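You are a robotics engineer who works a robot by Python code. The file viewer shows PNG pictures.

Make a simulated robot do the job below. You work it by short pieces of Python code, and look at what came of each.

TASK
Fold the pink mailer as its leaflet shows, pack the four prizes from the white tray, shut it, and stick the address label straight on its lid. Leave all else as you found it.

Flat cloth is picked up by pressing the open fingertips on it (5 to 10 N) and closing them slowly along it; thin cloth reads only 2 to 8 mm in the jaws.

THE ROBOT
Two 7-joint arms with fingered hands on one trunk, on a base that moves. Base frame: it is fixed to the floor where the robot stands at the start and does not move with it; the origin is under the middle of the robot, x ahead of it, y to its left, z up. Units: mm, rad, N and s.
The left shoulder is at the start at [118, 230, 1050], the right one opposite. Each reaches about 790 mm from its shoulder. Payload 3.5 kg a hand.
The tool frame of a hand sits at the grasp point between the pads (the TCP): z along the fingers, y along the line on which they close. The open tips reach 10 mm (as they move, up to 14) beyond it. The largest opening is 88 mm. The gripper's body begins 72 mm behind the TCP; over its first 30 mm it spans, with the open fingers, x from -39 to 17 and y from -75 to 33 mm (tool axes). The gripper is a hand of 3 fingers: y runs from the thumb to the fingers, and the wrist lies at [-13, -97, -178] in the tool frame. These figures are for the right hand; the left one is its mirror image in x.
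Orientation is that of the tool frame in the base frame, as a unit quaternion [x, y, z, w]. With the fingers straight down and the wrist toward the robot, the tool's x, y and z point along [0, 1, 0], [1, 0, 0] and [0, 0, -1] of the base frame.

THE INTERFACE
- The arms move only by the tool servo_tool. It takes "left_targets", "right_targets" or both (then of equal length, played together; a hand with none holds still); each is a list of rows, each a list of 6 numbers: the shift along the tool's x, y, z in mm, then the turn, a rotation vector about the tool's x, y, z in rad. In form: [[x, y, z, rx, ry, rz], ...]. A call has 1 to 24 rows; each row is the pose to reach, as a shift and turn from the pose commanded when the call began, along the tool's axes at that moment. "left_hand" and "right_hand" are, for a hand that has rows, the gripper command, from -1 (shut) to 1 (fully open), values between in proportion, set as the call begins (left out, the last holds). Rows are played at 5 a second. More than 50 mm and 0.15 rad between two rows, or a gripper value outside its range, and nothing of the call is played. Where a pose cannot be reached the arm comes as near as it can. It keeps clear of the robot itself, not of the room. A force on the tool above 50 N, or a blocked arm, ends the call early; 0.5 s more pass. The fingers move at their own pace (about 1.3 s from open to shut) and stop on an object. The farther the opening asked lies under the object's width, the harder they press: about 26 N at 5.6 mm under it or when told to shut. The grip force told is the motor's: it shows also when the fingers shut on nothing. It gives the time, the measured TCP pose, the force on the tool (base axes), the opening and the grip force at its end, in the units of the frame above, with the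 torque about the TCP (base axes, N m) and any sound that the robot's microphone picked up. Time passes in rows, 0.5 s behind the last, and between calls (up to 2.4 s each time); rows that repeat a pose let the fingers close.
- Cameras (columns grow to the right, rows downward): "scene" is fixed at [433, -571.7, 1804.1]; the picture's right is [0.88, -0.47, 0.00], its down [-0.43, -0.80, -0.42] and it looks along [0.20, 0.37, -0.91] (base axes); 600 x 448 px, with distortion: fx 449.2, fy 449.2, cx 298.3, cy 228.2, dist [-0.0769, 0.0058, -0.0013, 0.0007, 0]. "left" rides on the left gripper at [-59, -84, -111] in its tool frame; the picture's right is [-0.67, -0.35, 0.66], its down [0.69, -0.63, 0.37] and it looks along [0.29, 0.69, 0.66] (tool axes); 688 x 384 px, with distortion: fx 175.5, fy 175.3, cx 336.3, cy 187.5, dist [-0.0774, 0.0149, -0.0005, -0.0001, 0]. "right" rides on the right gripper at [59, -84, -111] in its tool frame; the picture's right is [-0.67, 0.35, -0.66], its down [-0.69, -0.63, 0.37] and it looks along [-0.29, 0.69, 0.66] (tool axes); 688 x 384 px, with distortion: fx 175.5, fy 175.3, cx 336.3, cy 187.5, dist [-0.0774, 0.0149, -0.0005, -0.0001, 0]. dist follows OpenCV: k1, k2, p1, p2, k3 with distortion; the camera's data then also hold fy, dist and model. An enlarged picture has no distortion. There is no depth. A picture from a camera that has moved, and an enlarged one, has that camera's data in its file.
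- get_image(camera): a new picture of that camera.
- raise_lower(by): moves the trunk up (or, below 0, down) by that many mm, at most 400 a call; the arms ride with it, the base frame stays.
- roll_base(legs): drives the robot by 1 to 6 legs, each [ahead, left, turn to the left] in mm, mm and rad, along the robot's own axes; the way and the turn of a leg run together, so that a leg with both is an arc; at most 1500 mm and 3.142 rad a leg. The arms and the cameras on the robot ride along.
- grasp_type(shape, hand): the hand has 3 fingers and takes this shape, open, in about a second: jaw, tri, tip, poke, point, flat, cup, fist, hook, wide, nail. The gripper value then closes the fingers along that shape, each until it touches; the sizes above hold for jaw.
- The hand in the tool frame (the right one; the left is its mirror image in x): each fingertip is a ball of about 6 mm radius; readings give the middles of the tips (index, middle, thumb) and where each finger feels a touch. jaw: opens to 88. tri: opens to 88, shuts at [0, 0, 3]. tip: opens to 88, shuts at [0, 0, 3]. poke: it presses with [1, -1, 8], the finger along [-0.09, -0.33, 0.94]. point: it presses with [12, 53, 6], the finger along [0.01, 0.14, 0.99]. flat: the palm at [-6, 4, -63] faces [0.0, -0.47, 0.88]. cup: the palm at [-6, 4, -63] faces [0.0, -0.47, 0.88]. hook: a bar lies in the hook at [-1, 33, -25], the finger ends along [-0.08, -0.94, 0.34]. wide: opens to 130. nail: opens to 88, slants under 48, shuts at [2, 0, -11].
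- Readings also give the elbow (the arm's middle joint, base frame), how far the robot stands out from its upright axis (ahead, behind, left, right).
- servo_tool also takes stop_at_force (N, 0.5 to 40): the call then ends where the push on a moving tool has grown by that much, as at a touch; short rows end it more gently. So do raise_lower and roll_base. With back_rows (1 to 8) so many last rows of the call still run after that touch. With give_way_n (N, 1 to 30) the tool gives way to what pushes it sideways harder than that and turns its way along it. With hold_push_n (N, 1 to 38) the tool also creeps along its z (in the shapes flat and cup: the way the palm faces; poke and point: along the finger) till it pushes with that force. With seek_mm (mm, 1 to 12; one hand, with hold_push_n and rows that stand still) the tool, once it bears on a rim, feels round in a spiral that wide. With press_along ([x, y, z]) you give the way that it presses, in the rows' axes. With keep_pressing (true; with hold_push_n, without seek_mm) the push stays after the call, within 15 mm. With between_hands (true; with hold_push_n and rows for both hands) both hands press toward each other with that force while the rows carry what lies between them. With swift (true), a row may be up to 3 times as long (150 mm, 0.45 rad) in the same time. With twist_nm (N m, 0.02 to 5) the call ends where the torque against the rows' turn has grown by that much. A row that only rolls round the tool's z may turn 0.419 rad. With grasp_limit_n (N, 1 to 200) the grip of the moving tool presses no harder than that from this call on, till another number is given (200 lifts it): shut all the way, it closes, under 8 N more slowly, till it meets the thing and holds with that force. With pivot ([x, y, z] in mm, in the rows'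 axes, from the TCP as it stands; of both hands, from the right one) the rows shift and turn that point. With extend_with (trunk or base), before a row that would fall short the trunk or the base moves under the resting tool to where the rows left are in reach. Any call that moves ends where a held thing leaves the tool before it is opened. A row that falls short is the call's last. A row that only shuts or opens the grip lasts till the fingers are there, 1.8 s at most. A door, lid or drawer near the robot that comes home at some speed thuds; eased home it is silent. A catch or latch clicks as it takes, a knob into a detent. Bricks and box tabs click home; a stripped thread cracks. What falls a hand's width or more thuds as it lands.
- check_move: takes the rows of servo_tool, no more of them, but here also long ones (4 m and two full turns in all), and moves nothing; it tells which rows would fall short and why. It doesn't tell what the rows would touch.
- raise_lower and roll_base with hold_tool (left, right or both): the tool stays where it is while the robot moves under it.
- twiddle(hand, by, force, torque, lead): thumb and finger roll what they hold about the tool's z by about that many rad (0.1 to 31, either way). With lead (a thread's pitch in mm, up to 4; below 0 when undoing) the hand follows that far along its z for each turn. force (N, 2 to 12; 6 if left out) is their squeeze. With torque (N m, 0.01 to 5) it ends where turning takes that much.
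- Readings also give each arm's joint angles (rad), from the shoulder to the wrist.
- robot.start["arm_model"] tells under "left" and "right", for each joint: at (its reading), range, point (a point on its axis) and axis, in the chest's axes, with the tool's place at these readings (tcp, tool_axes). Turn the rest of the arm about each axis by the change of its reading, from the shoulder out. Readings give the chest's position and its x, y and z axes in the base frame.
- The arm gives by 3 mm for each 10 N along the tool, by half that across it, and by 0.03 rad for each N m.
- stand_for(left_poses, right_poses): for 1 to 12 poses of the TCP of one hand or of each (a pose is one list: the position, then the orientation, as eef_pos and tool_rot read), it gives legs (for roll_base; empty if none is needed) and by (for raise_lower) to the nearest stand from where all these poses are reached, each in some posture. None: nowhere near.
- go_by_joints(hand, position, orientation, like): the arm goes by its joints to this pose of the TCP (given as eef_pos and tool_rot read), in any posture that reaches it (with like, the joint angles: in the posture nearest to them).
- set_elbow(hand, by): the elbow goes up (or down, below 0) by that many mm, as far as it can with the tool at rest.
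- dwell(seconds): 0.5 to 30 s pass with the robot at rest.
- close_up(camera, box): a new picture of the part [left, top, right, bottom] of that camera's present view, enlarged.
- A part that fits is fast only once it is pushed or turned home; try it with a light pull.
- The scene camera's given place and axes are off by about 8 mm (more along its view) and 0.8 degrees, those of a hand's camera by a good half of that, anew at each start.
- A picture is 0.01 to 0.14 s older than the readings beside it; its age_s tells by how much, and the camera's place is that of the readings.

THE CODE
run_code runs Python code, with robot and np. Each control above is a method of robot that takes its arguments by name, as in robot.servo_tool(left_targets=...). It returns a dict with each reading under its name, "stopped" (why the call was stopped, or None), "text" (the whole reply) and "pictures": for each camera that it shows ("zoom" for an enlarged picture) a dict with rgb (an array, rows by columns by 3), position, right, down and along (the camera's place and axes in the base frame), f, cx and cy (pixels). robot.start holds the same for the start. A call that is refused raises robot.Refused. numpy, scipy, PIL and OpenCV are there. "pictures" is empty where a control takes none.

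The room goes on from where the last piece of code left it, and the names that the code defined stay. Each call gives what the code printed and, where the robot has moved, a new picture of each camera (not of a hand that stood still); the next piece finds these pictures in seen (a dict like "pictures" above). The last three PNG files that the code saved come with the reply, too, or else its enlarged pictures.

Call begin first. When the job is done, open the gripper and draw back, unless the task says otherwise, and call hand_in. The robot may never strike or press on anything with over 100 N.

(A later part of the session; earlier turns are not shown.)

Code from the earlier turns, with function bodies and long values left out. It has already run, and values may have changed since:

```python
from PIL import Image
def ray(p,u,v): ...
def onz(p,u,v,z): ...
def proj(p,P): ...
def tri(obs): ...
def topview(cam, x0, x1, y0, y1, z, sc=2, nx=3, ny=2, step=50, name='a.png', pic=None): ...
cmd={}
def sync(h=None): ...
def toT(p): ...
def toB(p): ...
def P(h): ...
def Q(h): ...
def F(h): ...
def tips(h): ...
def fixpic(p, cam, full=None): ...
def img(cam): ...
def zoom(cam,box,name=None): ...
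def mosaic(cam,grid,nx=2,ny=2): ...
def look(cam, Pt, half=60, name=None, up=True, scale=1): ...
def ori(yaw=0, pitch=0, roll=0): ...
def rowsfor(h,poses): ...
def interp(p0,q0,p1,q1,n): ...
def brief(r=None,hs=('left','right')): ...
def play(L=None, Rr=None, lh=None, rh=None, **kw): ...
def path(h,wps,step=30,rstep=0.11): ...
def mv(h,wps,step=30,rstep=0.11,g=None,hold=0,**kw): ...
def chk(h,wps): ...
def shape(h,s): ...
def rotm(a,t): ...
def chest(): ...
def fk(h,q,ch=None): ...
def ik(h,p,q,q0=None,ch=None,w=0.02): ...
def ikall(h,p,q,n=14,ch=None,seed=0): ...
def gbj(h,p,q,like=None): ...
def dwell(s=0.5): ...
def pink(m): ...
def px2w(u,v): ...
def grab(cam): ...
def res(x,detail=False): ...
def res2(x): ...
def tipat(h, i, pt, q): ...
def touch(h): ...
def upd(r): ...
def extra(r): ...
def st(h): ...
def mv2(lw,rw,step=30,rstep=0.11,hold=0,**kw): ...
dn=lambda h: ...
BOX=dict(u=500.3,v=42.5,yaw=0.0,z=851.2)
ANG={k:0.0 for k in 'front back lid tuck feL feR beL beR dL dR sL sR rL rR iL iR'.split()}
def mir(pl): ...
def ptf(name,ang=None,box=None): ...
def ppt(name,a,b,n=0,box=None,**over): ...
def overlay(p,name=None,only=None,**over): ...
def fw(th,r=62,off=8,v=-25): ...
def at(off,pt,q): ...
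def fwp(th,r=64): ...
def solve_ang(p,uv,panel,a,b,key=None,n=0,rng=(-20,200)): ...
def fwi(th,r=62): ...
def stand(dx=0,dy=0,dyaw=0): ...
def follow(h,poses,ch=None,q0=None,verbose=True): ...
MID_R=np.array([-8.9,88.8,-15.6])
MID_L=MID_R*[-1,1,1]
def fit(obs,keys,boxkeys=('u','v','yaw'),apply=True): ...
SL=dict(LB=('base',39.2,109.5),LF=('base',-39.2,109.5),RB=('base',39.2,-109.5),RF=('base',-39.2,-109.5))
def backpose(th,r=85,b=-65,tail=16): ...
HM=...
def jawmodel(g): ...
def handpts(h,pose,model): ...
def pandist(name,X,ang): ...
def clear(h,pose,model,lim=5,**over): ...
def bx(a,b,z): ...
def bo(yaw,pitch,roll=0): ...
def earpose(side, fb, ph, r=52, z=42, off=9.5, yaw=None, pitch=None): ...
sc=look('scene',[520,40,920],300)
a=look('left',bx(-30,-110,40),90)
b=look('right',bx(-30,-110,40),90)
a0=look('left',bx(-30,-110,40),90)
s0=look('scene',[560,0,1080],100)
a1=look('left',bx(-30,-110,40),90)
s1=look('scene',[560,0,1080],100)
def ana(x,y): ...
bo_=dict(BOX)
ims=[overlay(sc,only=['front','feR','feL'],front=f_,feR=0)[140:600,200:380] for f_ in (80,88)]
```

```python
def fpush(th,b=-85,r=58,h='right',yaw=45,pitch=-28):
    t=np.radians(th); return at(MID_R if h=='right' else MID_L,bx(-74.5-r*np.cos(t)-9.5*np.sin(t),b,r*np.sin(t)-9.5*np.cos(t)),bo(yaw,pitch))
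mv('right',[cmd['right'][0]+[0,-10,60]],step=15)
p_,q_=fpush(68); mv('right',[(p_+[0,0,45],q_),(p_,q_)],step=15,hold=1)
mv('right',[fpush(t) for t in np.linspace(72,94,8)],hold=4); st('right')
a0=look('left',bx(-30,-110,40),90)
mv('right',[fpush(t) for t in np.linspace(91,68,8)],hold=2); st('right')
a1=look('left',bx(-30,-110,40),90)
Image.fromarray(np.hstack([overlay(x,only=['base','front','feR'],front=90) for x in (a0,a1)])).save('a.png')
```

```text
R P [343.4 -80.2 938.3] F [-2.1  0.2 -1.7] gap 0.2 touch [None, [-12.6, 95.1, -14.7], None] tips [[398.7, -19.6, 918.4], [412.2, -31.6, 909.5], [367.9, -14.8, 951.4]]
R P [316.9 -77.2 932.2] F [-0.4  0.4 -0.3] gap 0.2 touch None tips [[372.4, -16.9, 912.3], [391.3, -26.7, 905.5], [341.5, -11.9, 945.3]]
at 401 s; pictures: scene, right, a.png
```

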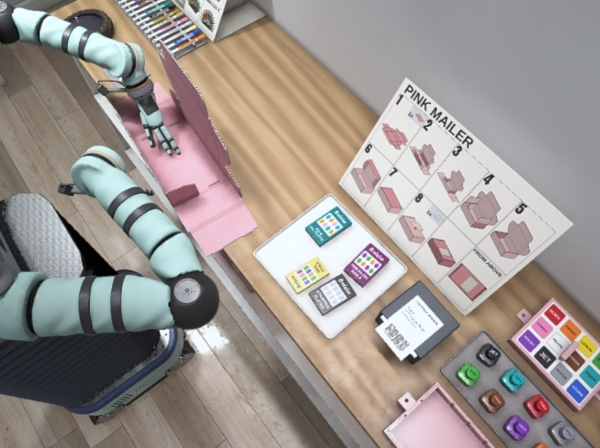

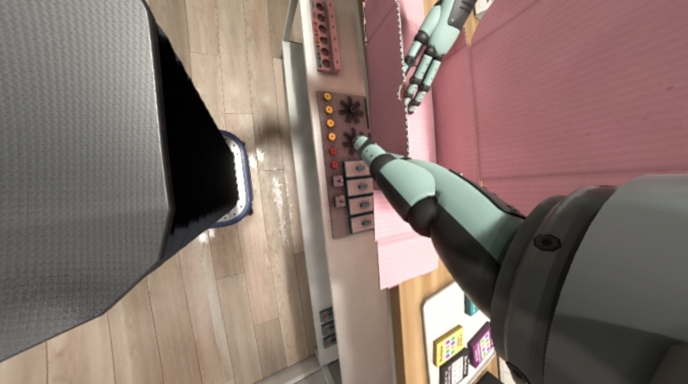

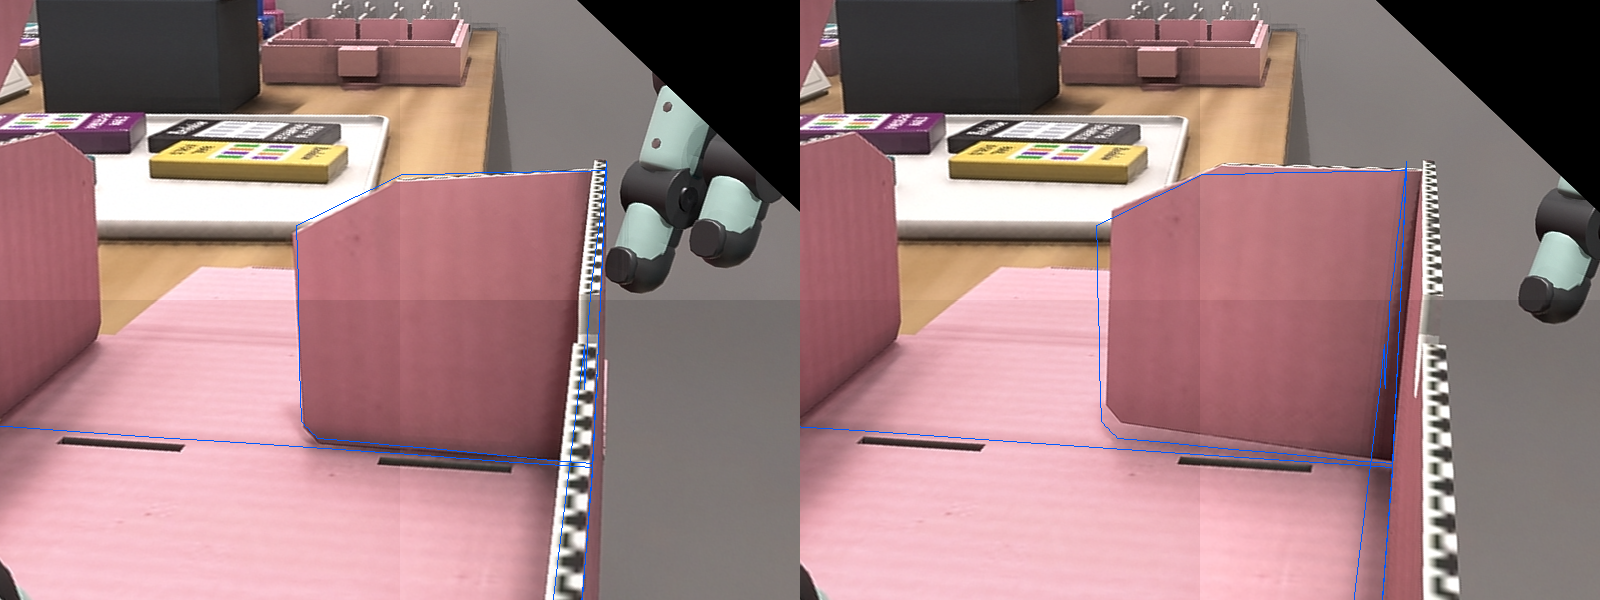

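```python
ANG['front']=87
p_,q_=earpose(-1,1,-14)
mv('right',[cmd['right'][0]+[0,-30,60],([430,-300,980],bo(80,-15)),(p_+[0,-45,25],q_)])
mv('right',[p_+[0,-45,0],p_],step=10,hold=1); st('right'); brief(hs=['right'])
mv('right',[earpose(-1,1,t) for t in np.linspace(-8,60,12)],hold=3); st('right')
mv('right',[earpose(-1,1,t) for t in np.linspace(65,124,11)],hold=3); st('right')
a0=look('left',bx(30,-110,40),90)
mv('right',[earpose(-1,1,t) for t in np.linspace(118,60,7)],hold=2); st('right')
a=look('left',bx(30,-110,40),90); b=look('right',bx(30,-110,40),90)
Image.fromarray(np.hstack([overlay(a,only=['base','front','feR','back','beR'],beR=90),overlay(b,only=['base','back','feR','beR'],beR=90)])).save('a.png')
```

```text
R P [ 604.8 -199.7  885.1] F [ 0.2 -0.5  0.3] gap 0.2 touch None tips [[581.0, -120.0, 899.0], [598.7, -106.8, 896.0], [562.9, -155.3, 921.3]]
right P [ 604.8 -199.7  885.1] F [ 0.2 -0.5  0.3] gap 0.2 gf 0.1 err [0. 0. 0.] j [ 1.2   0.68 -0.61  0.83  2.22 -1.97 -0.83]
R P [ 532.3 -188.2  889.3] F [ 1.7 -1.3  0.9] gap 80.7 touch [[14.0, 87.6, -20.4], None, None] tips [[522.6, -104.6, 895.9], [542.3, -94.9, 892.0], [498.6, -134.2, 920.8]]
R P [ 490.3 -131.7  900.7] F [-0.6 -0.9  0.5] gap 0.2 touch [None, [-12.0, 94.4, -14.6], None] tips [[500.0, -48.0, 900.5], [519.6, -47.4, 891.8], [470.5, -69.2, 927.8]]
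R P [ 529.7 -185.   892. ] F [-0.5  0.6 -0.1] gap 0.2 touch None tips [[519.8, -101.5, 898.6], [539.2, -94.4, 894.2], [495.9, -131.1, 923.6]]
at 416 s; pictures: scene, right, a.png
```

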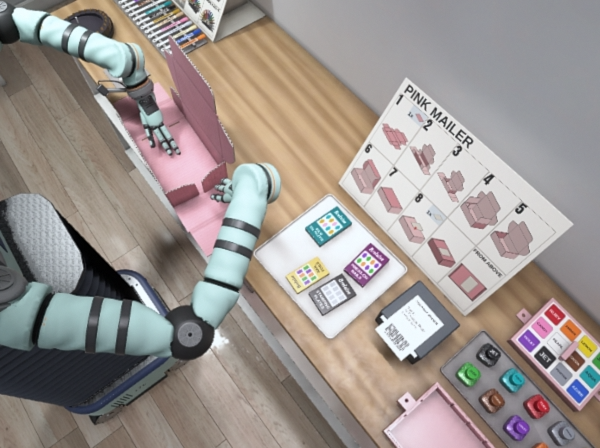

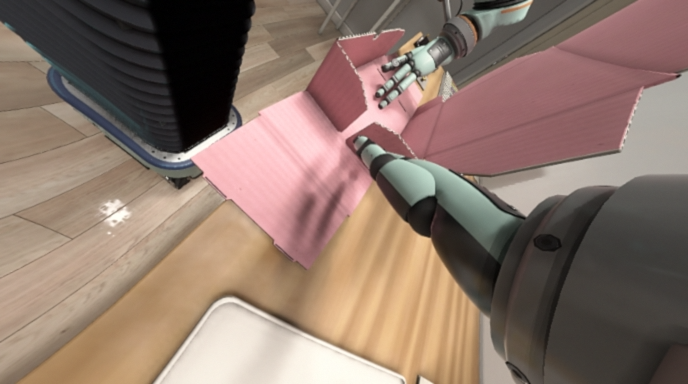

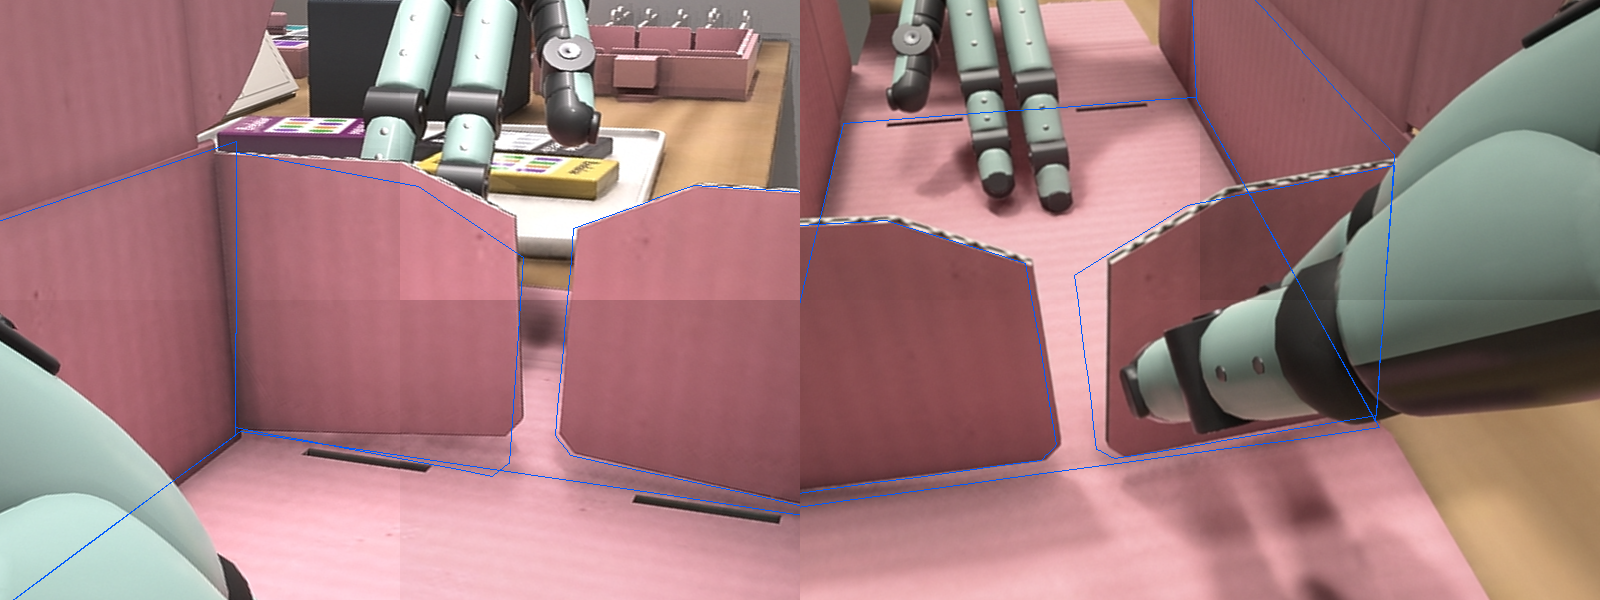

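```python
mv('right',[earpose(-1,1,t) for t in np.linspace(68,131,10)],hold=2)
mv('right',[earpose(-1,1,t) for t in np.linspace(122,60,7)],hold=2)
a=look('left',bx(30,-110,40),90); b=look('right',bx(30,-110,40),90)
Image.fromarray(np.hstack([overlay(a,only=['base','front','feR','back','beR'],beR=88,back=87),overlay(b,only=['base','back','feR','beR'],beR=88,back=87)])).save('a.png')
ANG.update(beR=88,back=87)
mv('right',[cmd['right'][0]+[-25,-25,20],cmd['right'][0]+[-45,-25,80]],step=15)
qR=bo(80,-25); pr_=at(MID_R,bx(0,-45,8),qR)
print(clear('right',pr_,HM['flat'],lim=12))
sync('left'); mv('left',[cmd['left'][0]+[0,0,15],cmd['left'][0]+[-15,90,120]],step=15)
mv('right',[(pr_[0]+[0,0,90],qR),pr_[0]+[0,0,20]],step=20); mv('right',[pr_],step=6,hold=1)
mv('right',[None],hold=14,hold_push_n=12,keep_pressing=True,press_along=dn('right')); st('right')
b=look('right',bx(0,110,30),170); overlay(b,'b.png')
```

```text
['mid-base:2', 'mid-table:4', 'idx-base:8', 'idx-table:11']
R P [468.2 -76.  876.3] F [-0.7 -1.  12.9] gap 0.2 touch [None, [-8.5, 90.4, -15.5], None] tips [[479.6, 6.7, 864.2], [500.2, 7.9, 857.0], [450.5, -9.8, 895.0]]
at 432 s; pictures: scene, right, left, a.png, b.png
```

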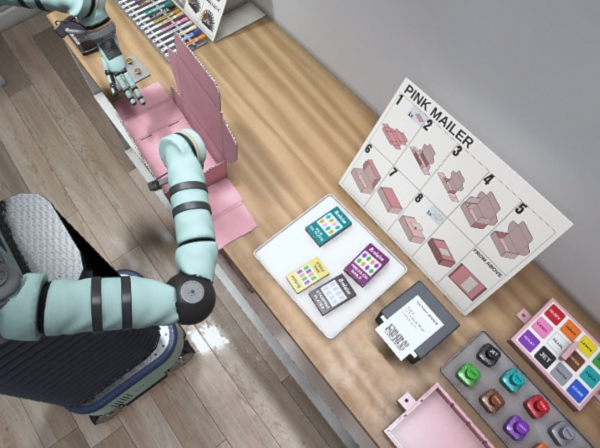

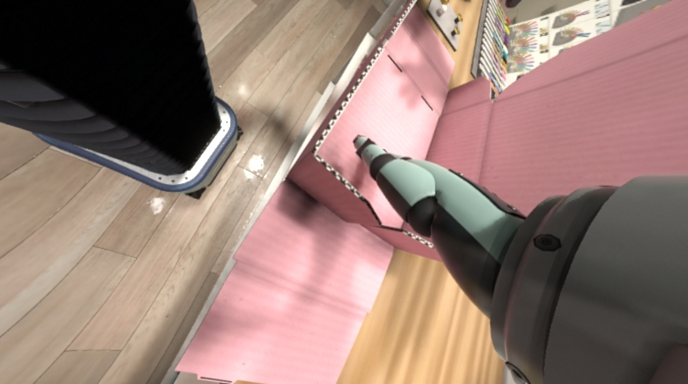

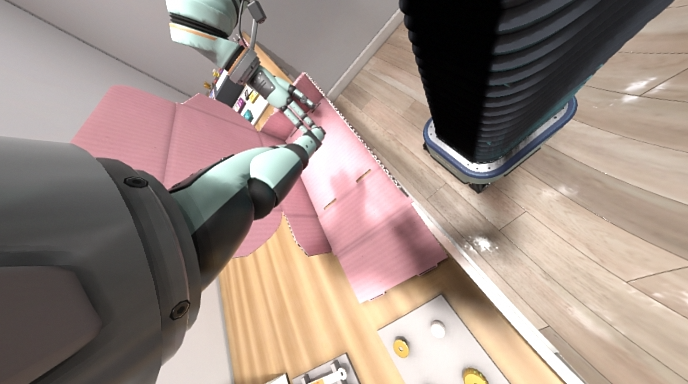

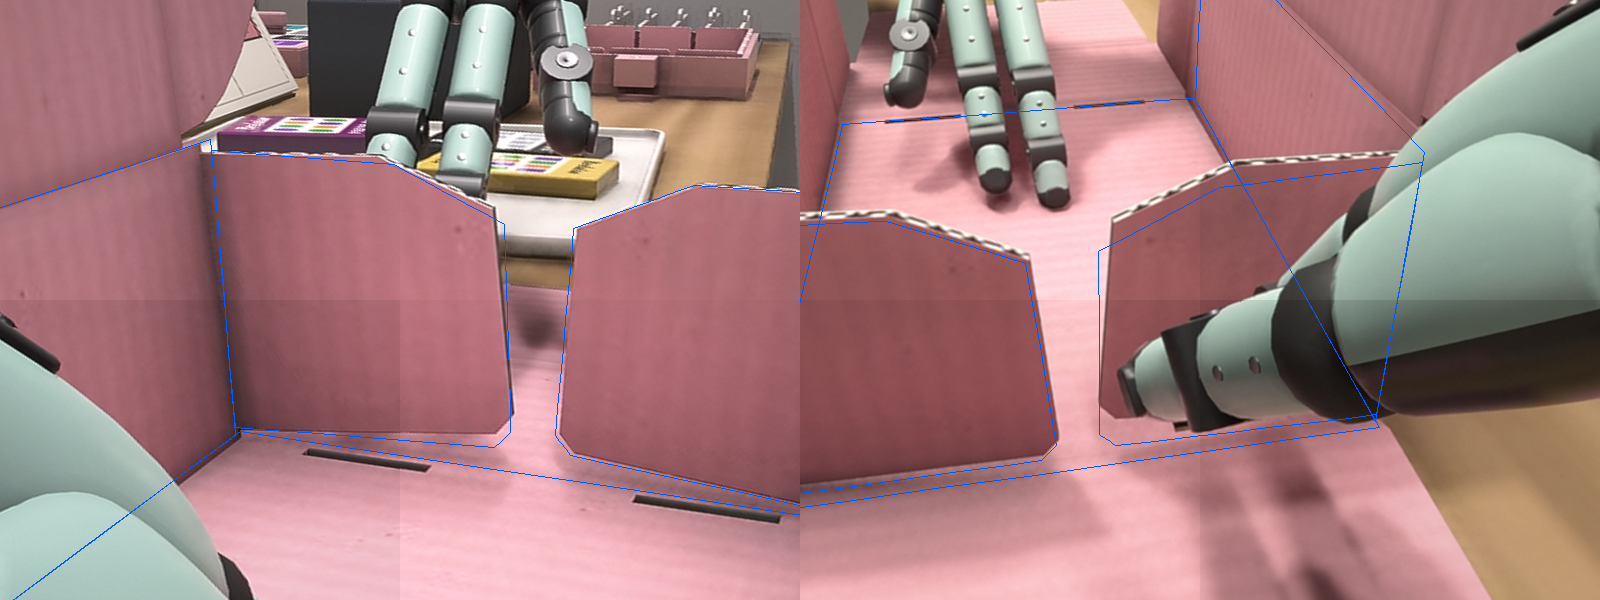

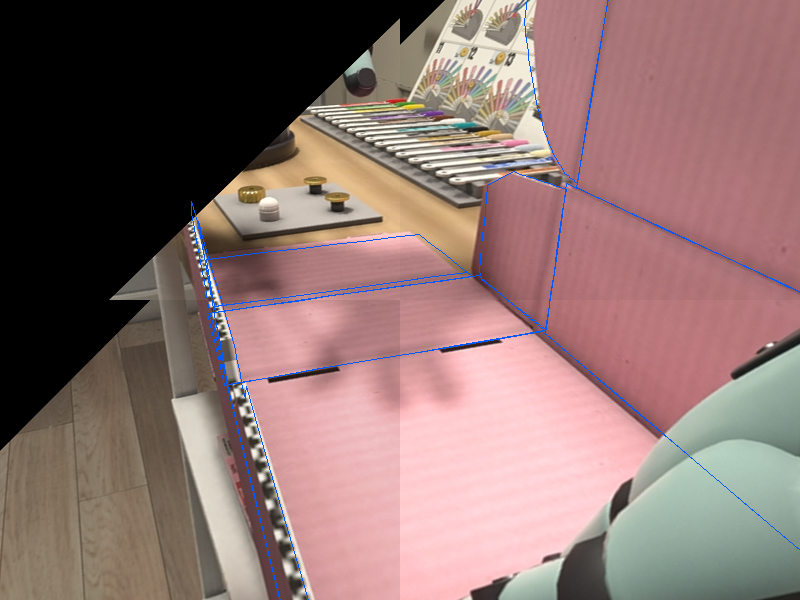

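```python
mv('right',[None],hold=5,hold_push_n=5,keep_pressing=True,press_along=dn('right'))
qL=ori(-25,-30)
mv('left',[at(MID_L,bx(86,238,110),qL)]); print(clear('left',at(MID_L,bx(86,238,5),qL),HM['flat'],lim=12))
mv('left',[at(MID_L,bx(86,238,9),qL)],step=15,hold=1)
mv('left',[None],hold=12,hold_push_n=3.5,press_along=dn('left')); st('left')
mv('left',[cmd['left'][0]+[-44,1,0]],step=3,hold_push_n=3.5,press_along=dn('left')); st('left'); st('right')
mv('left',[cmd['left'][0]+[6,0,30],cmd['left'][0]+[0,30,110]],step=15)
mv('right',[None],hold=6,hold_push_n=12,keep_pressing=True,press_along=dn('right')); st('right')
b=look('right',bx(0,110,30),140); pl=look('left',bx(0,60,0),140)
Image.fromarray(np.hstack([b['rgb'],pl['rgb']])).save('b.png')
```

```text
['mid-iL:11', 'mid-table:1', 'idx-iL:7', 'idx-table:9']
L P [529.3 304.3 884.2] F [-0.1  0.6  2.6] gap 0.1 touch [None, [9.0, 92.9, -15.4], None] tips [[598.5, 261.2, 862.3], [612.6, 275.4, 854.6], [570.2, 247.7, 893.6]]
L P [487.1 306.  884.1] F [2.4 1.2 3.1] gap 0.1 touch [None, [8.0, 89.4, -13.2], None] tips [[556.7, 263.2, 863.2], [567.8, 279.3, 855.0], [528.2, 249.6, 894.1]]
R P [468.1 -78.2 877.9] F [-0.8 -0.7  5.2] gap 0.2 touch [None, [-7.9, 89.7, -12.8], None] tips [[479.0, 4.3, 864.1], [497.9, 5.7, 857.2], [450.3, -11.7, 895.5]]
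R P [468.9 -77.6 875. ] F [-1.6 -3.4 10.9] gap 0.2 touch [None, [-9.1, 91.4, -14.5], None] tips [[480.2, 5.0, 862.4], [500.4, 7.2, 855.4], [451.1, -11.4, 893.3]]
at 450 s; pictures: scene, left, b.png
```

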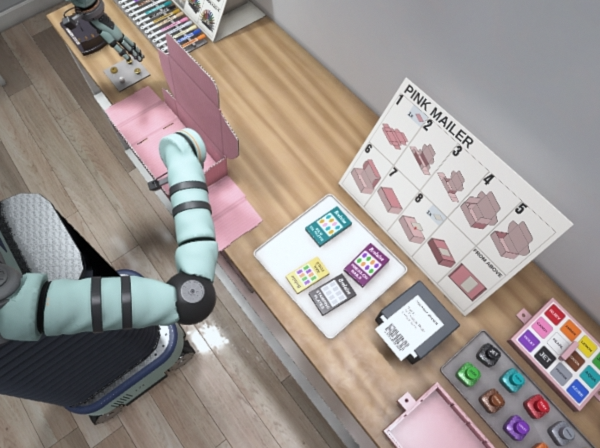

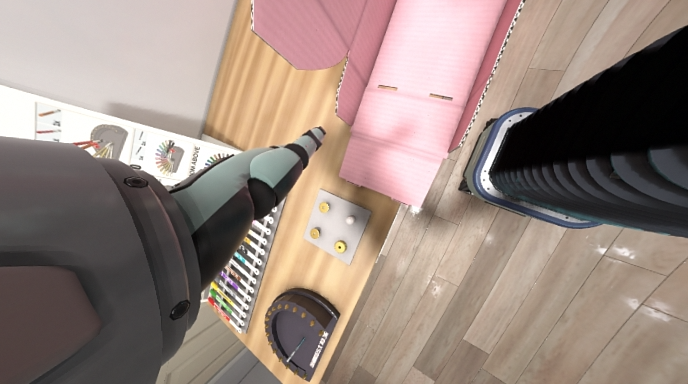

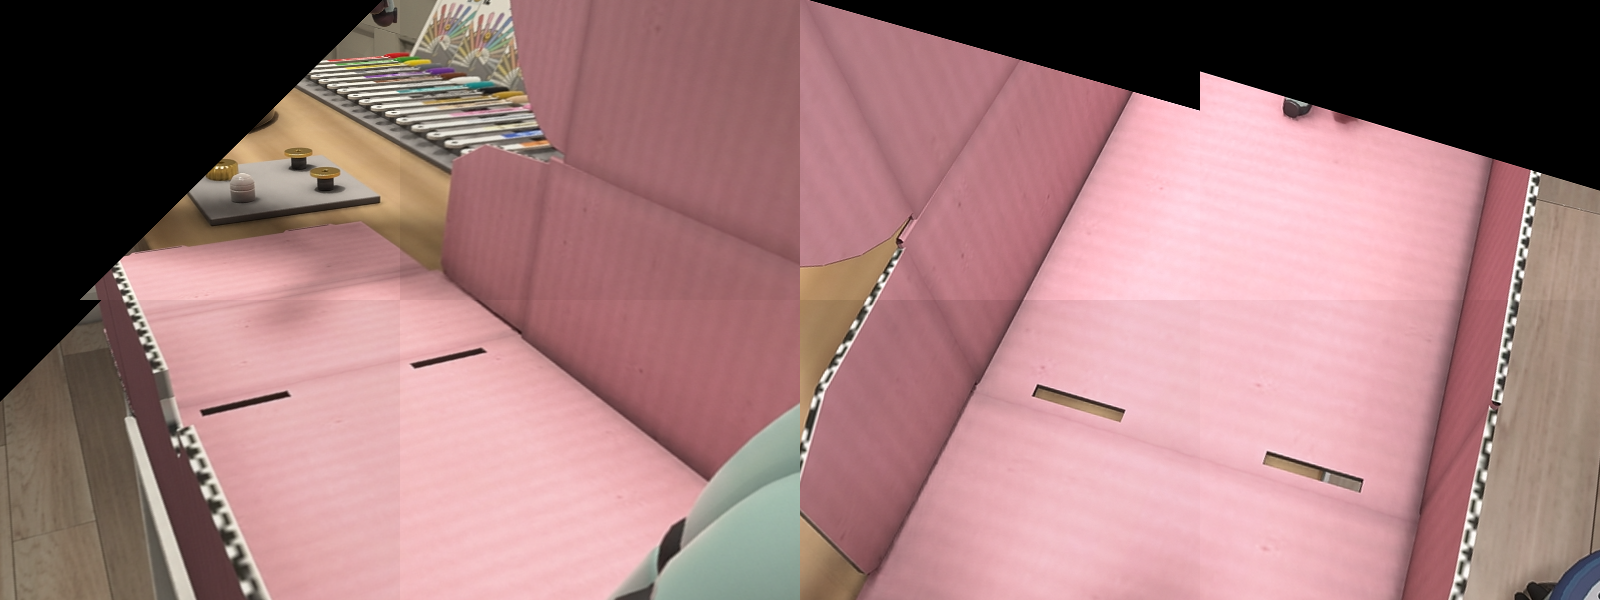

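```python
fit([(b,(246,403),*SL['LF']),(b,(448,358),*SL['LB']),(pl,(278,403),*SL['LB']),(pl,(513,471),*SL['LF']),(b,(362,223),'iL',68.5,267.5),(pl,(694,403),'front',-147,113),(pl,(107,246),'back',147.5,113),(b,(552,160),'back',147.5,113)],['front','back'])
for ph in (-14,0,60,126):
    print(ph,clear('left',earpose(1,-1,ph,z=46),HM['flat'],feL=max(ph,0)),clear('left',earpose(1,1,ph),HM['flat'],beL=max(ph,0),feL=88))
p_,q_=earpose(1,-1,-14,z=46)
mv('left',[(p_+[0,0,80],q_)]); mv('left',[p_],step=15,hold=1); st('left'); brief(hs=['left'])
mv('left',[earpose(1,-1,t,z=46) for t in np.linspace(-8,126,23)],hold=1); st('left')
mv('left',[earpose(1,-1,t,z=46) for t in np.linspace(118,66,7)],hold=2)
a=look('right',bx(-30,110,40),90); b=look('left',bx(-30,110,40),90)
Image.fromarray(np.hstack([overlay(a,only=['base','front','feL','back'],feL=90),overlay(b,only=['base','front','feL'],feL=90)])).save('a.png')
```

```text
{'u': 493.7, 'v': 49.7, 'yaw': 0.3, 'front': 86.7, 'back': 85.8} res [1.7 1.3 0.5 1.1 0.4 0.2 1.9 1.6]
-14 [] []
0 ['mid-feL:-2'] ['idx-beL:-3']
60 ['mid-feL:-1'] ['mid-beL:0', 'idx-beL:-1']
126 ['mid-feL:2', 'idx-feL:-2'] ['mid-beL:2', 'th2-feL:4']
L P [327.5 265.2 927.8] F [-0.  -0.6 -0.1] gap 0.1 touch None tips [[378.7, 201.2, 908.0], [395.1, 212.1, 898.7], [347.1, 198.4, 938.7]]
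left P [327.5 265.2 927.8] F [-0.  -0.6 -0.1] gap 0.1 gf 0.1 err [0. 0. 0.] j [ 1.67  1.51 -1.64  2.44  1.85 -1.3   0.87]
L P [469.1 225.3 925.2] F [0.3 0.9 0.3] gap 0.1 touch [None, [6.2, 95.5, -15.9], None] tips [[449.0, 148.8, 905.2], [466.1, 139.1, 897.1], [426.8, 170.2, 936.8]]
at 462 s; pictures: scene, left, a.png
```

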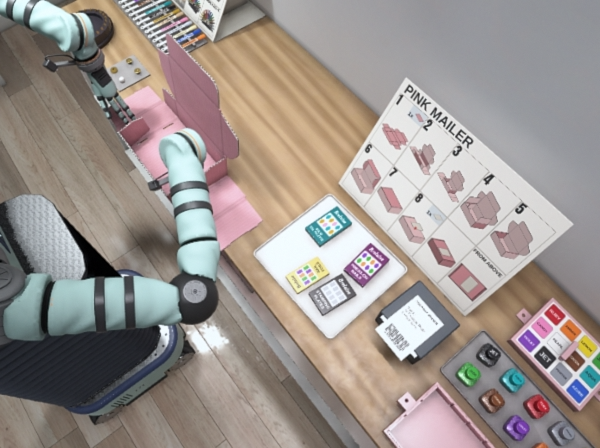

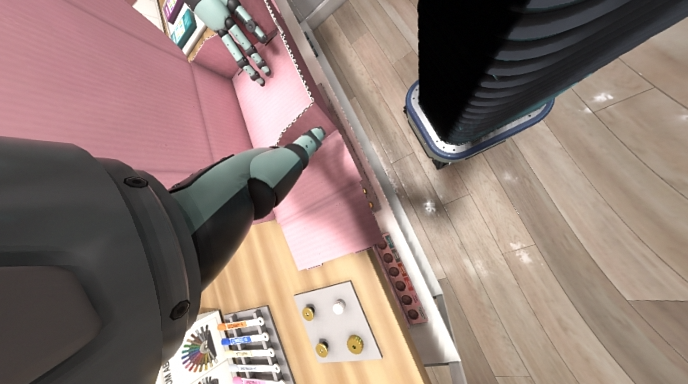

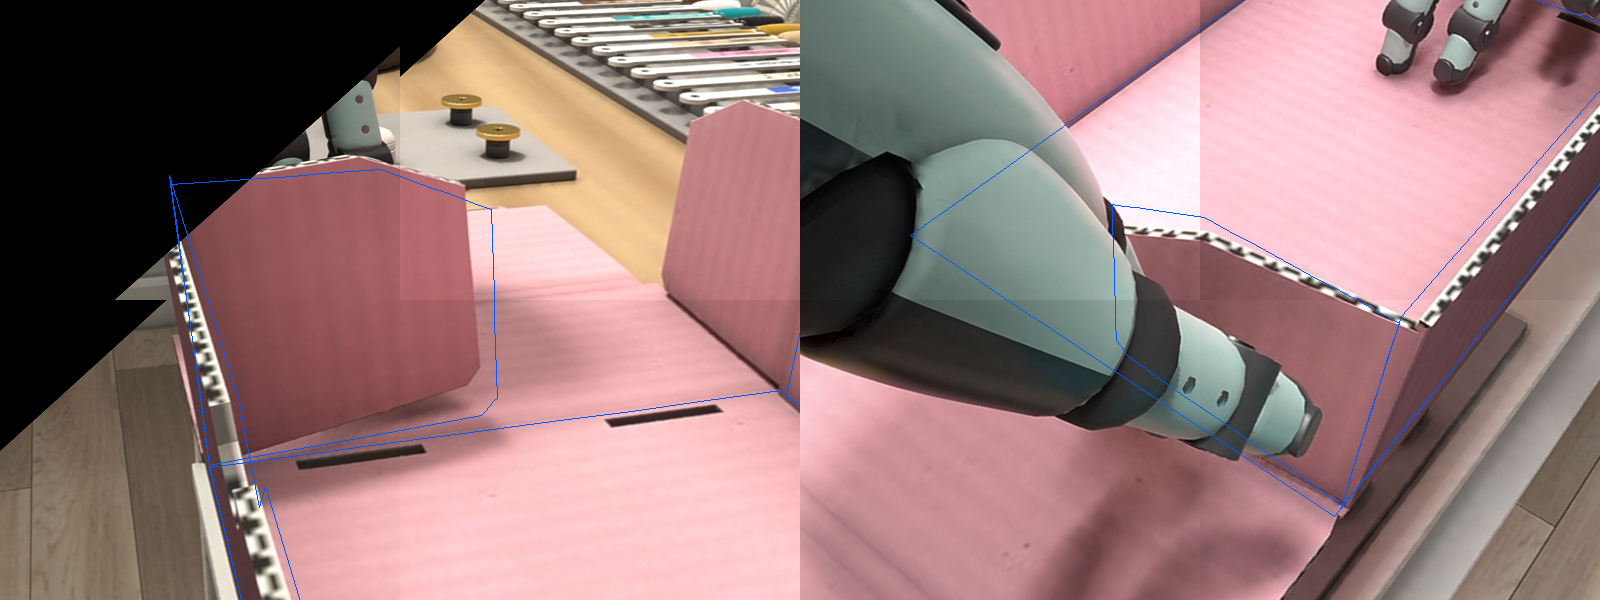

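```python
mv('left',[earpose(1,-1,t,z=46) for t in np.linspace(74,136,10)],hold=1); st('left')
mv('left',[earpose(1,-1,t,z=46) for t in np.linspace(127,62,8)],hold=1)
p_,q_=earpose(1,1,-15)
mv('left',[cmd['left'][0]+[0,40,50],(p_+[-60,60,50],q_),(p_+[0,45,20],q_)])
mv('left',[p_+[0,45,0],p_],step=10,hold=1); st('left'); brief(hs=['left'])
mv('left',[earpose(1,1,t) for t in np.linspace(-8,132,23)],hold=1); st('left')
mv('left',[earpose(1,1,t) for t in np.linspace(124,60,8)],hold=2)
a=look('right',bx(0,110,40),110); b=look('left',bx(0,110,40),110)
Image.fromarray(np.hstack([overlay(x,only=['base','front','feL','back','beL'],feL=90,beL=90) for x in (a,b)])).save('a.png')
```

```text
L P [464.9 217.3 925.5] F [0.3 1.3 0.4] gap 0.1 touch [[-14.2, 85.6, -18.1], None, None] tips [[442.1, 141.5, 903.8], [460.0, 131.4, 896.8], [421.5, 163.0, 936.9]]
  >> left hand out of reach, approached as far as the arm can: row 13 (row 13: the arm is stretched; short by 6.0 mm and 0.0 rad)
  >> left hand out of reach, approached as far as the arm can: row 2 (row 2: the arm is stretched; short by 8.0 mm and 0.0 rad)
L P [617.1 333.8 898. ] F [ 0.1  0.5 -0.3] gap 80.7 touch None tips [[585.9, 257.5, 912.2], [603.6, 244.4, 905.4], [571.4, 292.6, 932.4]]
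left P [617.1 333.8 898. ] F [ 0.1  0.5 -0.3] gap 80.7 gf 0.0 err [0. 0. 0.] j [ 1.48  0.63 -1.16  0.21  2.71 -2.07 -1.26]
L P [500.3 222.5 902.9] F [-1.1  1.   0.7] gap 0.2 touch [None, [12.3, 98.3, -18.9], None] tips [[506.3, 138.6, 902.4], [525.6, 133.1, 897.3], [477.1, 160.7, 927.5]]
at 479 s; pictures: scene, left, a.png
```

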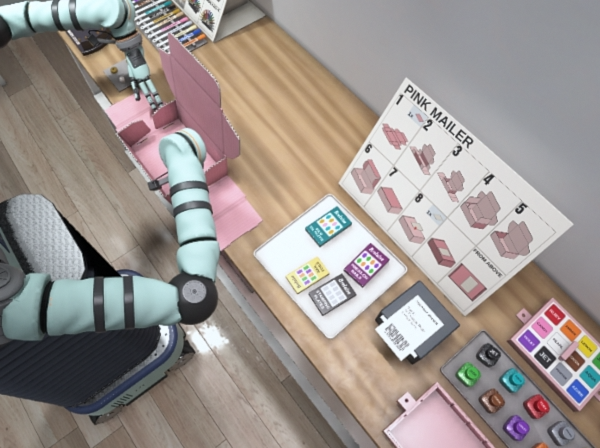

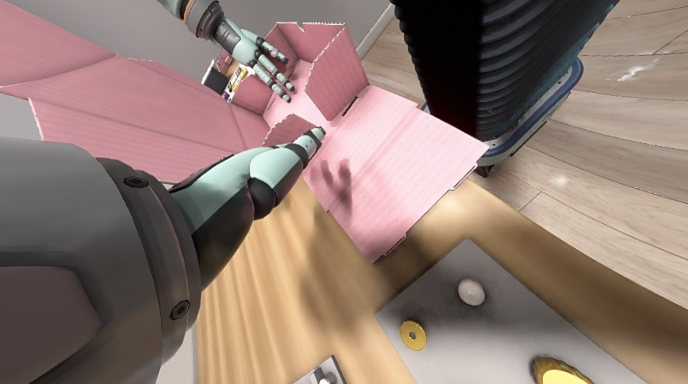

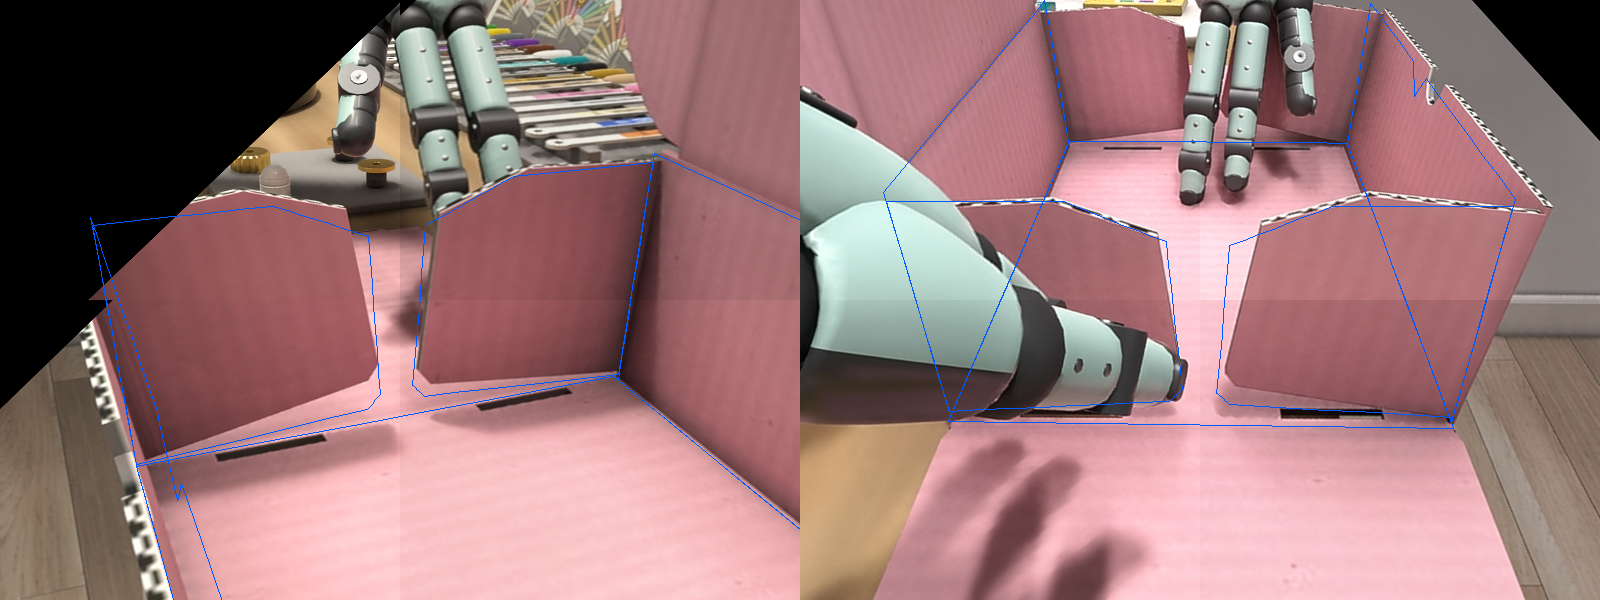

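```python
ANG.update(feL=90,beL=90)
IDX_L=np.array([-9.7,81,-19.4])
q=bo(-92,-5)
mv('left',[cmd['left'][0]+[0,45,30],at(IDX_L,bx(60,215,150),q),at(IDX_L,bx(112,205,150),q),at(IDX_L,bx(112,155,150),q)],step=20,hold=1); st('left')
mv('left',[at(IDX_L,bx(70,155,150),q)],step=5,hold=2); st('left')
mv('left',[at(IDX_L,bx(100,155,150),q),at(IDX_L,bx(100,210,150),q),at(IDX_L,bx(20,220,150),q)],step=15)
p_,q_=fpush(66,b=85,h='left',yaw=-50)
mv('left',[(p_+[0,20,70],q_)]); mv('left',[p_],step=15,hold=1)
mv('left',[fpush(t,b=85,h='left',yaw=-50) for t in np.linspace(72,95,8)],hold=3); st('left')
mv('left',[fpush(t,b=85,h='left',yaw=-50) for t in np.linspace(90,66,5)])
mv('left',[cmd['left'][0]+[0,30,70],at(MID_L,bx(-10,230,110),bo(-90,-10))],hold=1)
a=look('right',bx(0,110,40),110); b=look('left',bx(0,110,40),130)
Image.fromarray(np.hstack([overlay(x,only=['base','front','feL','back','beL'],front=90,back=90) for x in (a,b)])).save('a.png')
```

```text
L P [614.6 286.7 990.5] F [0.7 0.3 0.1] gap 0.2 touch None tips [[602.9, 204.6, 1004.4], [620.4, 196.5, 999.0], [579.1, 236.2, 1024.5]]
L P [577.6 285.8 990.2] F [-0.2  0.2 -0.1] gap 80.7 touch [[-15.2, 81.1, -21.0], None, None] tips [[565.7, 203.6, 1003.8], [584.4, 195.7, 999.0], [542.7, 235.2, 1024.4]]
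L P [353.1 194.  938. ] F [-2.7  0.8  0.4] gap 0.0 touch [None, [11.9, 94.8, -14.8], None] tips [[397.4, 125.0, 918.7], [415.0, 133.1, 910.5], [366.0, 125.8, 949.9]]
at 499 s; pictures: scene, left, a.png
```

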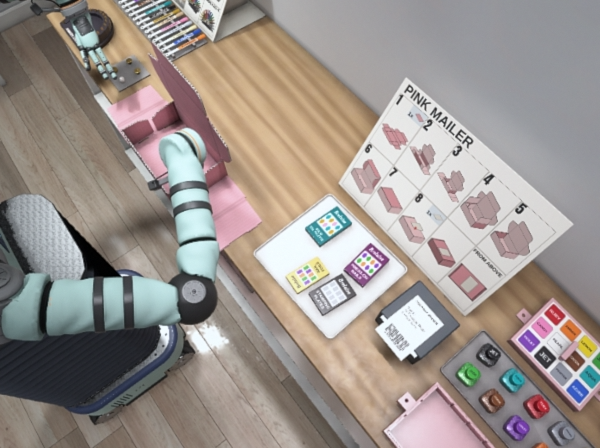

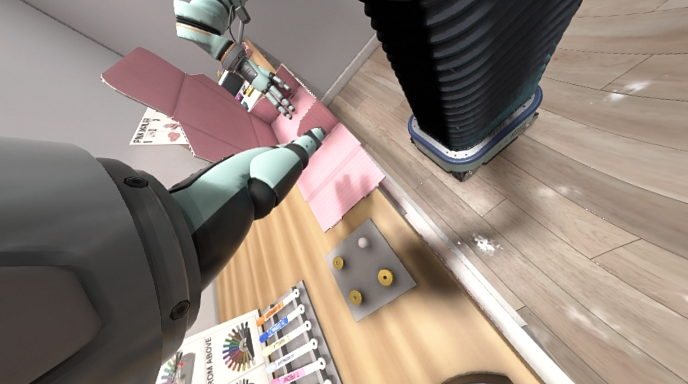

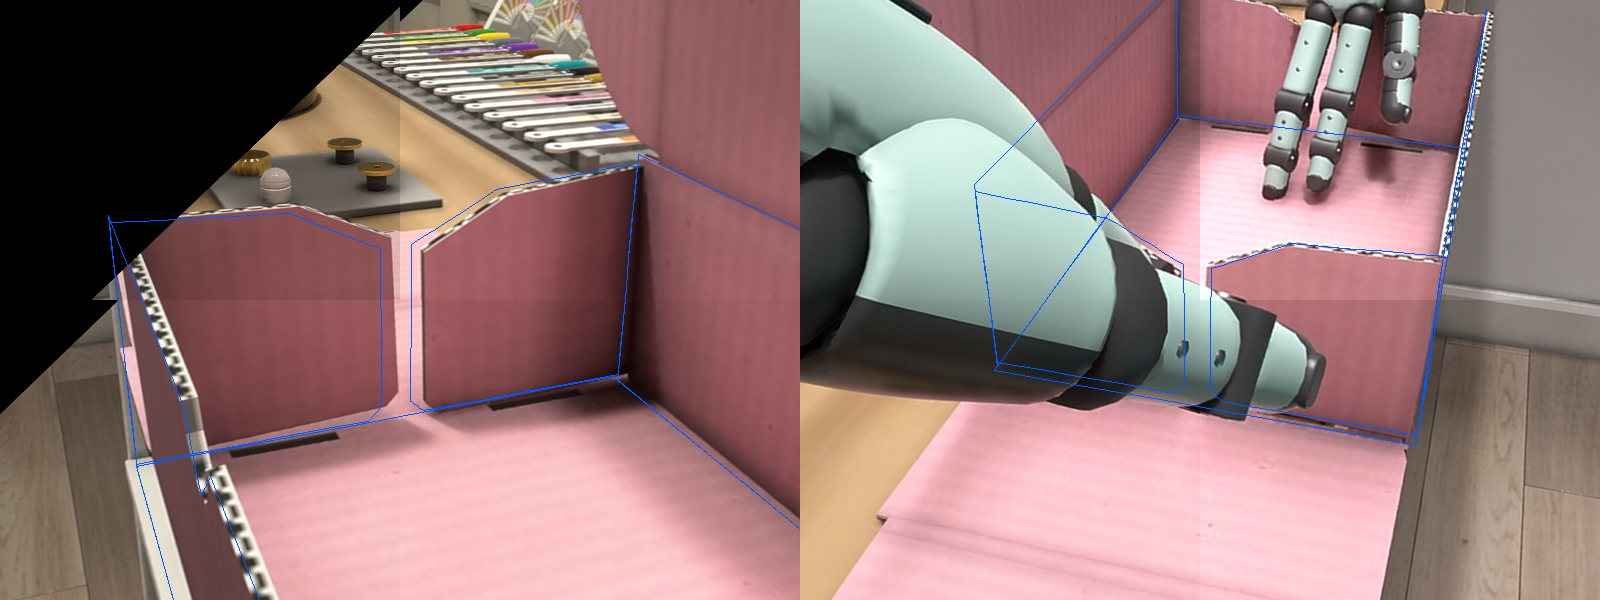

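```python
ANG.update(front=89,back=91)
fit([(a,(285,446),*SL['LF']),(a,(535,400),*SL['LB']),(b,(591,148),*SL['RF']),(b,(78,517),'sL',75.5,189.5),(a,(424,251),'beL',129,183),(a,(391,237),'feL',-129,183),(a,(640,167),'beL',145,113),(b,(642,259),'feL',-145,113),(b,(408,265),'feL',-129,183)],['front','back','beL','feL'])
sc=look('scene',[560,40,1020],200); overlay(sc,'a.png')
```

```text
{'u': 496.2, 'v': 51.0, 'yaw': -0.3, 'front': 87.9, 'back': 91.4, 'beL': 92.9, 'feL': 90.8} res [1.5 1.1 0.9 2.  0.5 1.6 1.5 0.9 1.2]
at 499 s; pictures: a.png
```

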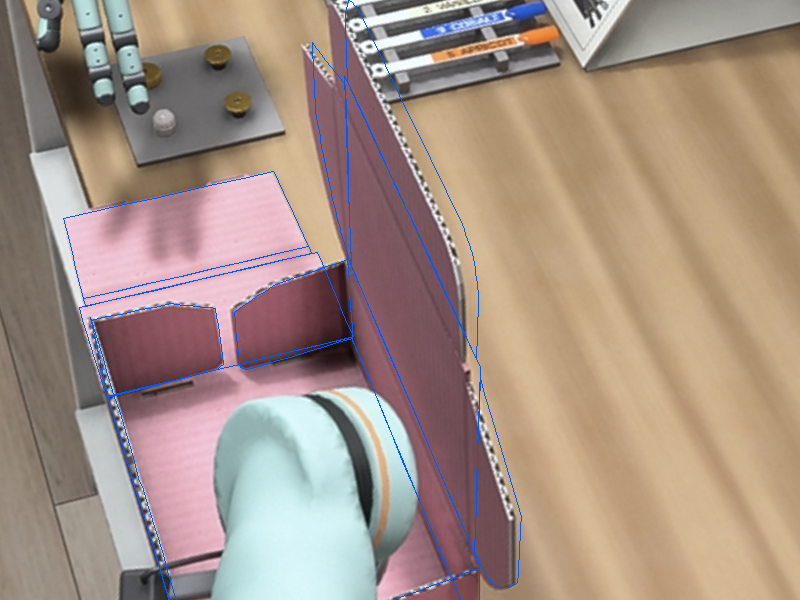

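```python
q=bo(-70,-5)
mv('left',[at(MID_L,bx(35,160,180),q)],step=20,hold=1)
mv('left',[at(MID_L,bx(84,160,180),q)],step=5,hold=2); st('left')
mv('left',[at(MID_L,bx(35,165,180),q)],step=10,hold=1)
sc=look('scene',[560,40,1020],200); overlay(sc,'a.png',back=88,lid=0)
def sidepose(side,th,r=60,a=None,yaw=None,pitch=None):
    t=np.radians(th)
    aa=np.interp(th,[0,22,60],[-65,-65,-15]) if a is None else a
    yw=np.interp(th,[0,22,70],[45,45,85]) if yaw is None else yaw
    pt=np.interp(th,[0,45,90],[15,18,12]) if pitch is None else pitch
    return at(MID_R*[-side,1,1],bx(aa,side*(115.5+r*np.cos(t)+9.5*np.sin(t)),r*np.sin(t)-9.5*np.cos(t)),bo(-side*yw,pt))
for th in (-3,0,10,22,35,50,70,90): print(th,clear('left',sidepose(1,th),HM['flat'],sL=max(th,0)))
follow('left',[sidepose(1,-4,a=-100),sidepose(1,0),sidepose(1,40),sidepose(1,90)]);
```

```text
L P [ 544.4  291.2 1023.2] F [-0.2  0.4 -0.3] gap 0.0 touch None tips [[562.6, 210.0, 1036.4], [583.2, 211.6, 1028.9], [529.7, 231.2, 1057.1]]
-3 ['mid-sL:-2', 'mid-rL:1', 'mid-iL:4']
0 ['mid-sL:-4', 'mid-rL:0', 'mid-iL:3', 'idx-sL:4']
10 ['mid-sL:-3', 'mid-rL:1', 'mid-iL:3', 'idx-sL:3']
22 ['mid-sL:-0', 'mid-rL:3', 'mid-iL:4', 'idx-sL:3']
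35 ['mid-sL:0', 'mid-rL:4', 'idx-sL:-3', 'idx-rL:3']
50 ['mid-sL:0', 'idx-sL:0']
70 ['mid-sL:0']
90 ['mid-feL:4', 'mid-sL:0']
  e 0.000 [ 0.79  1.63 -1.56  2.33  2.3   0.33 -1.36] elbow [ 141.  563. 1149.]
  e 0.000 [ 0.92  1.59 -1.6   2.25  2.43  0.26 -1.36] elbow [ 159.  559. 1148.]
  e 0.000 [ 0.83  1.58 -1.28  2.06  2.74 -0.28 -1.45] elbow [ 158.  559. 1146.]
  e 0.000 [ 1.21  1.36 -1.39  1.72  2.72 -0.91 -1.18] elbow [ 238.  522. 1144.]
at 505 s; pictures: scene, left, a.png
```

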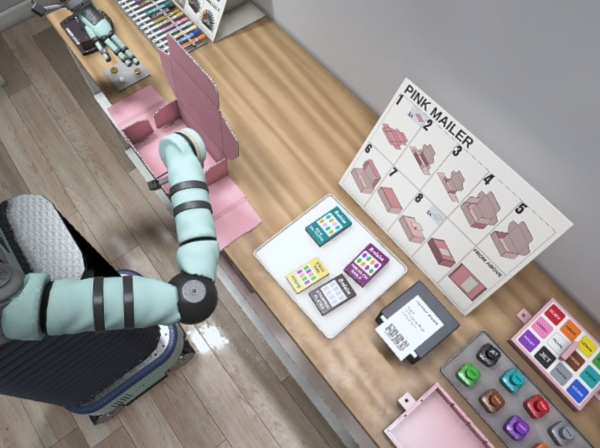

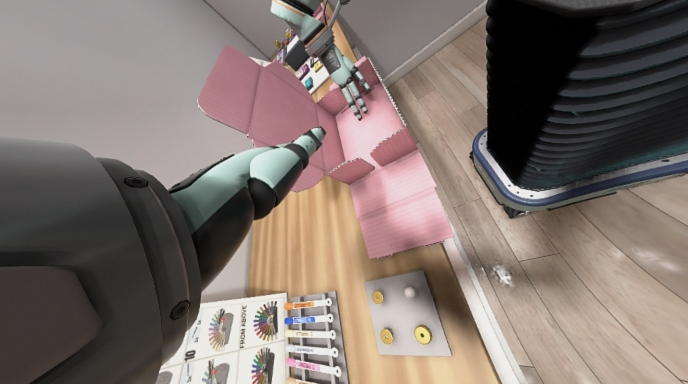

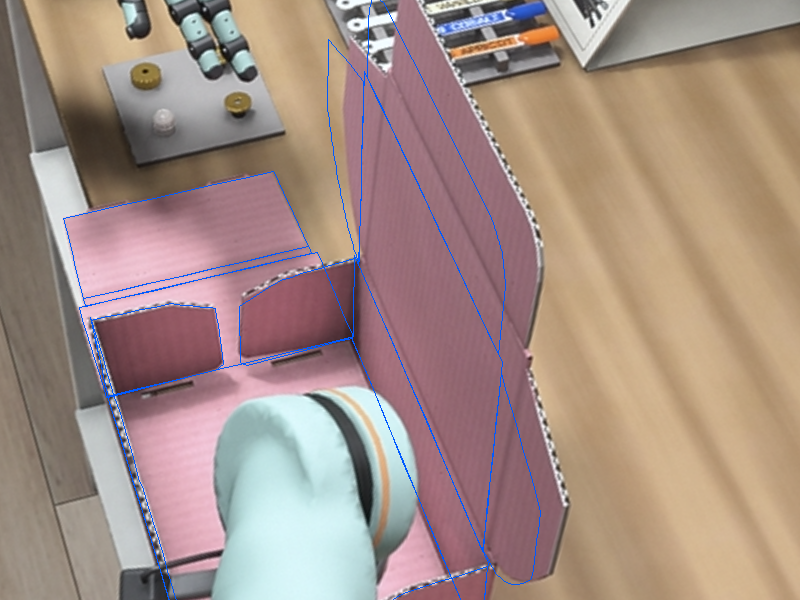

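```python
ANG.update(back=86,lid=-3)
def sidepose(side,th,r=60,a=None,yaw=None,pitch=None):
    t=np.radians(th)
    aa=np.interp(th,[0,22,60],[-64,-62,-15]) if a is None else a
    yw=np.interp(th,[0,22,70],[45,50,80]) if yaw is None else yaw
    pt=np.interp(th,[0,45,90],[0,4,6]) if pitch is None else pitch
    return at(MID_R*[-side,1,1],bx(aa,side*(115.5+r*np.cos(t)+9.5*np.sin(t)),r*np.sin(t)-9.5*np.cos(t)),bo(-side*yw,pt))
for th in (-9,0,10,22,35,50,70,90): print(th,clear('left',sidepose(1,th),HM['flat'],sL=max(th,0)))
brief(hs=['left'])
follow('left',[sidepose(1,-9,a=-100),sidepose(1,0),sidepose(1,22),sidepose(1,40),sidepose(1,90)],q0=[1.0,1.1,-1.0,2.2,1.7,-1.0,0.3]);
p_,q_=sidepose(1,-9,a=-100)
chk('left',[(p_+[0,0,130],q_),(p_,q_),sidepose(1,-9),sidepose(1,22),sidepose(1,50),sidepose(1,90)]);
```

```text
-9 ['mid-sL:-2', 'mid-rL:1', 'mid-iL:4']
0 ['mid-sL:-5', 'mid-rL:-2', 'mid-iL:3', 'idx-sL:1']
10 ['mid-sL:-6', 'mid-rL:-4', 'mid-iL:0', 'idx-sL:0']
22 ['mid-sL:-4', 'mid-rL:-4', 'mid-iL:-2', 'idx-sL:-0']
35 ['mid-sL:0', 'mid-rL:0', 'mid-iL:-0', 'idx-sL:-4', 'idx-rL:-3', 'idx-iL:-1']
50 ['mid-sL:0', 'mid-rL:4', 'idx-sL:-2', 'idx-rL:2', 'idx-iL:4']
70 ['mid-sL:0', 'idx-sL:4']
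90 ['mid-feL:4', 'mid-sL:0']
left P [ 491.7  297.4 1024. ] F [0.2 1.3 0.8] gap 0.0 gf 0.0 err [0. 0. 0.] j [ 1.24  1.42 -0.87  1.77  2.4  -1.45 -0.19]
  e 0.000 [ 0.33  1.56 -0.79  2.4   0.98 -0.66  0.59] elbow [ 113.  568. 1117.]
  e 0.000 [ 0.47  1.52 -0.82  2.31  1.16 -0.69  0.47] elbow [ 132.  564. 1113.]
  e 0.000 [ 0.51  1.59 -0.82  2.29  1.38 -0.6   0.21] elbow [ 132.  566. 1134.]
  e 0.000 [ 0.56  1.49 -0.73  2.1   1.88 -0.76 -0.32] elbow [ 148.  560. 1113.]
  e 0.000 [ 0.79  1.25 -0.73  1.82  2.24 -1.17 -0.61] elbow [ 210.  529. 1076.]
every row is in reach
left fingertips at the last pose, as now bent (base frame): [[426.0, 256.0, 918.0], [446.0, 256.0, 911.0], [392.0, 281.0, 933.0]]
at 505 s; pictures: scene
```

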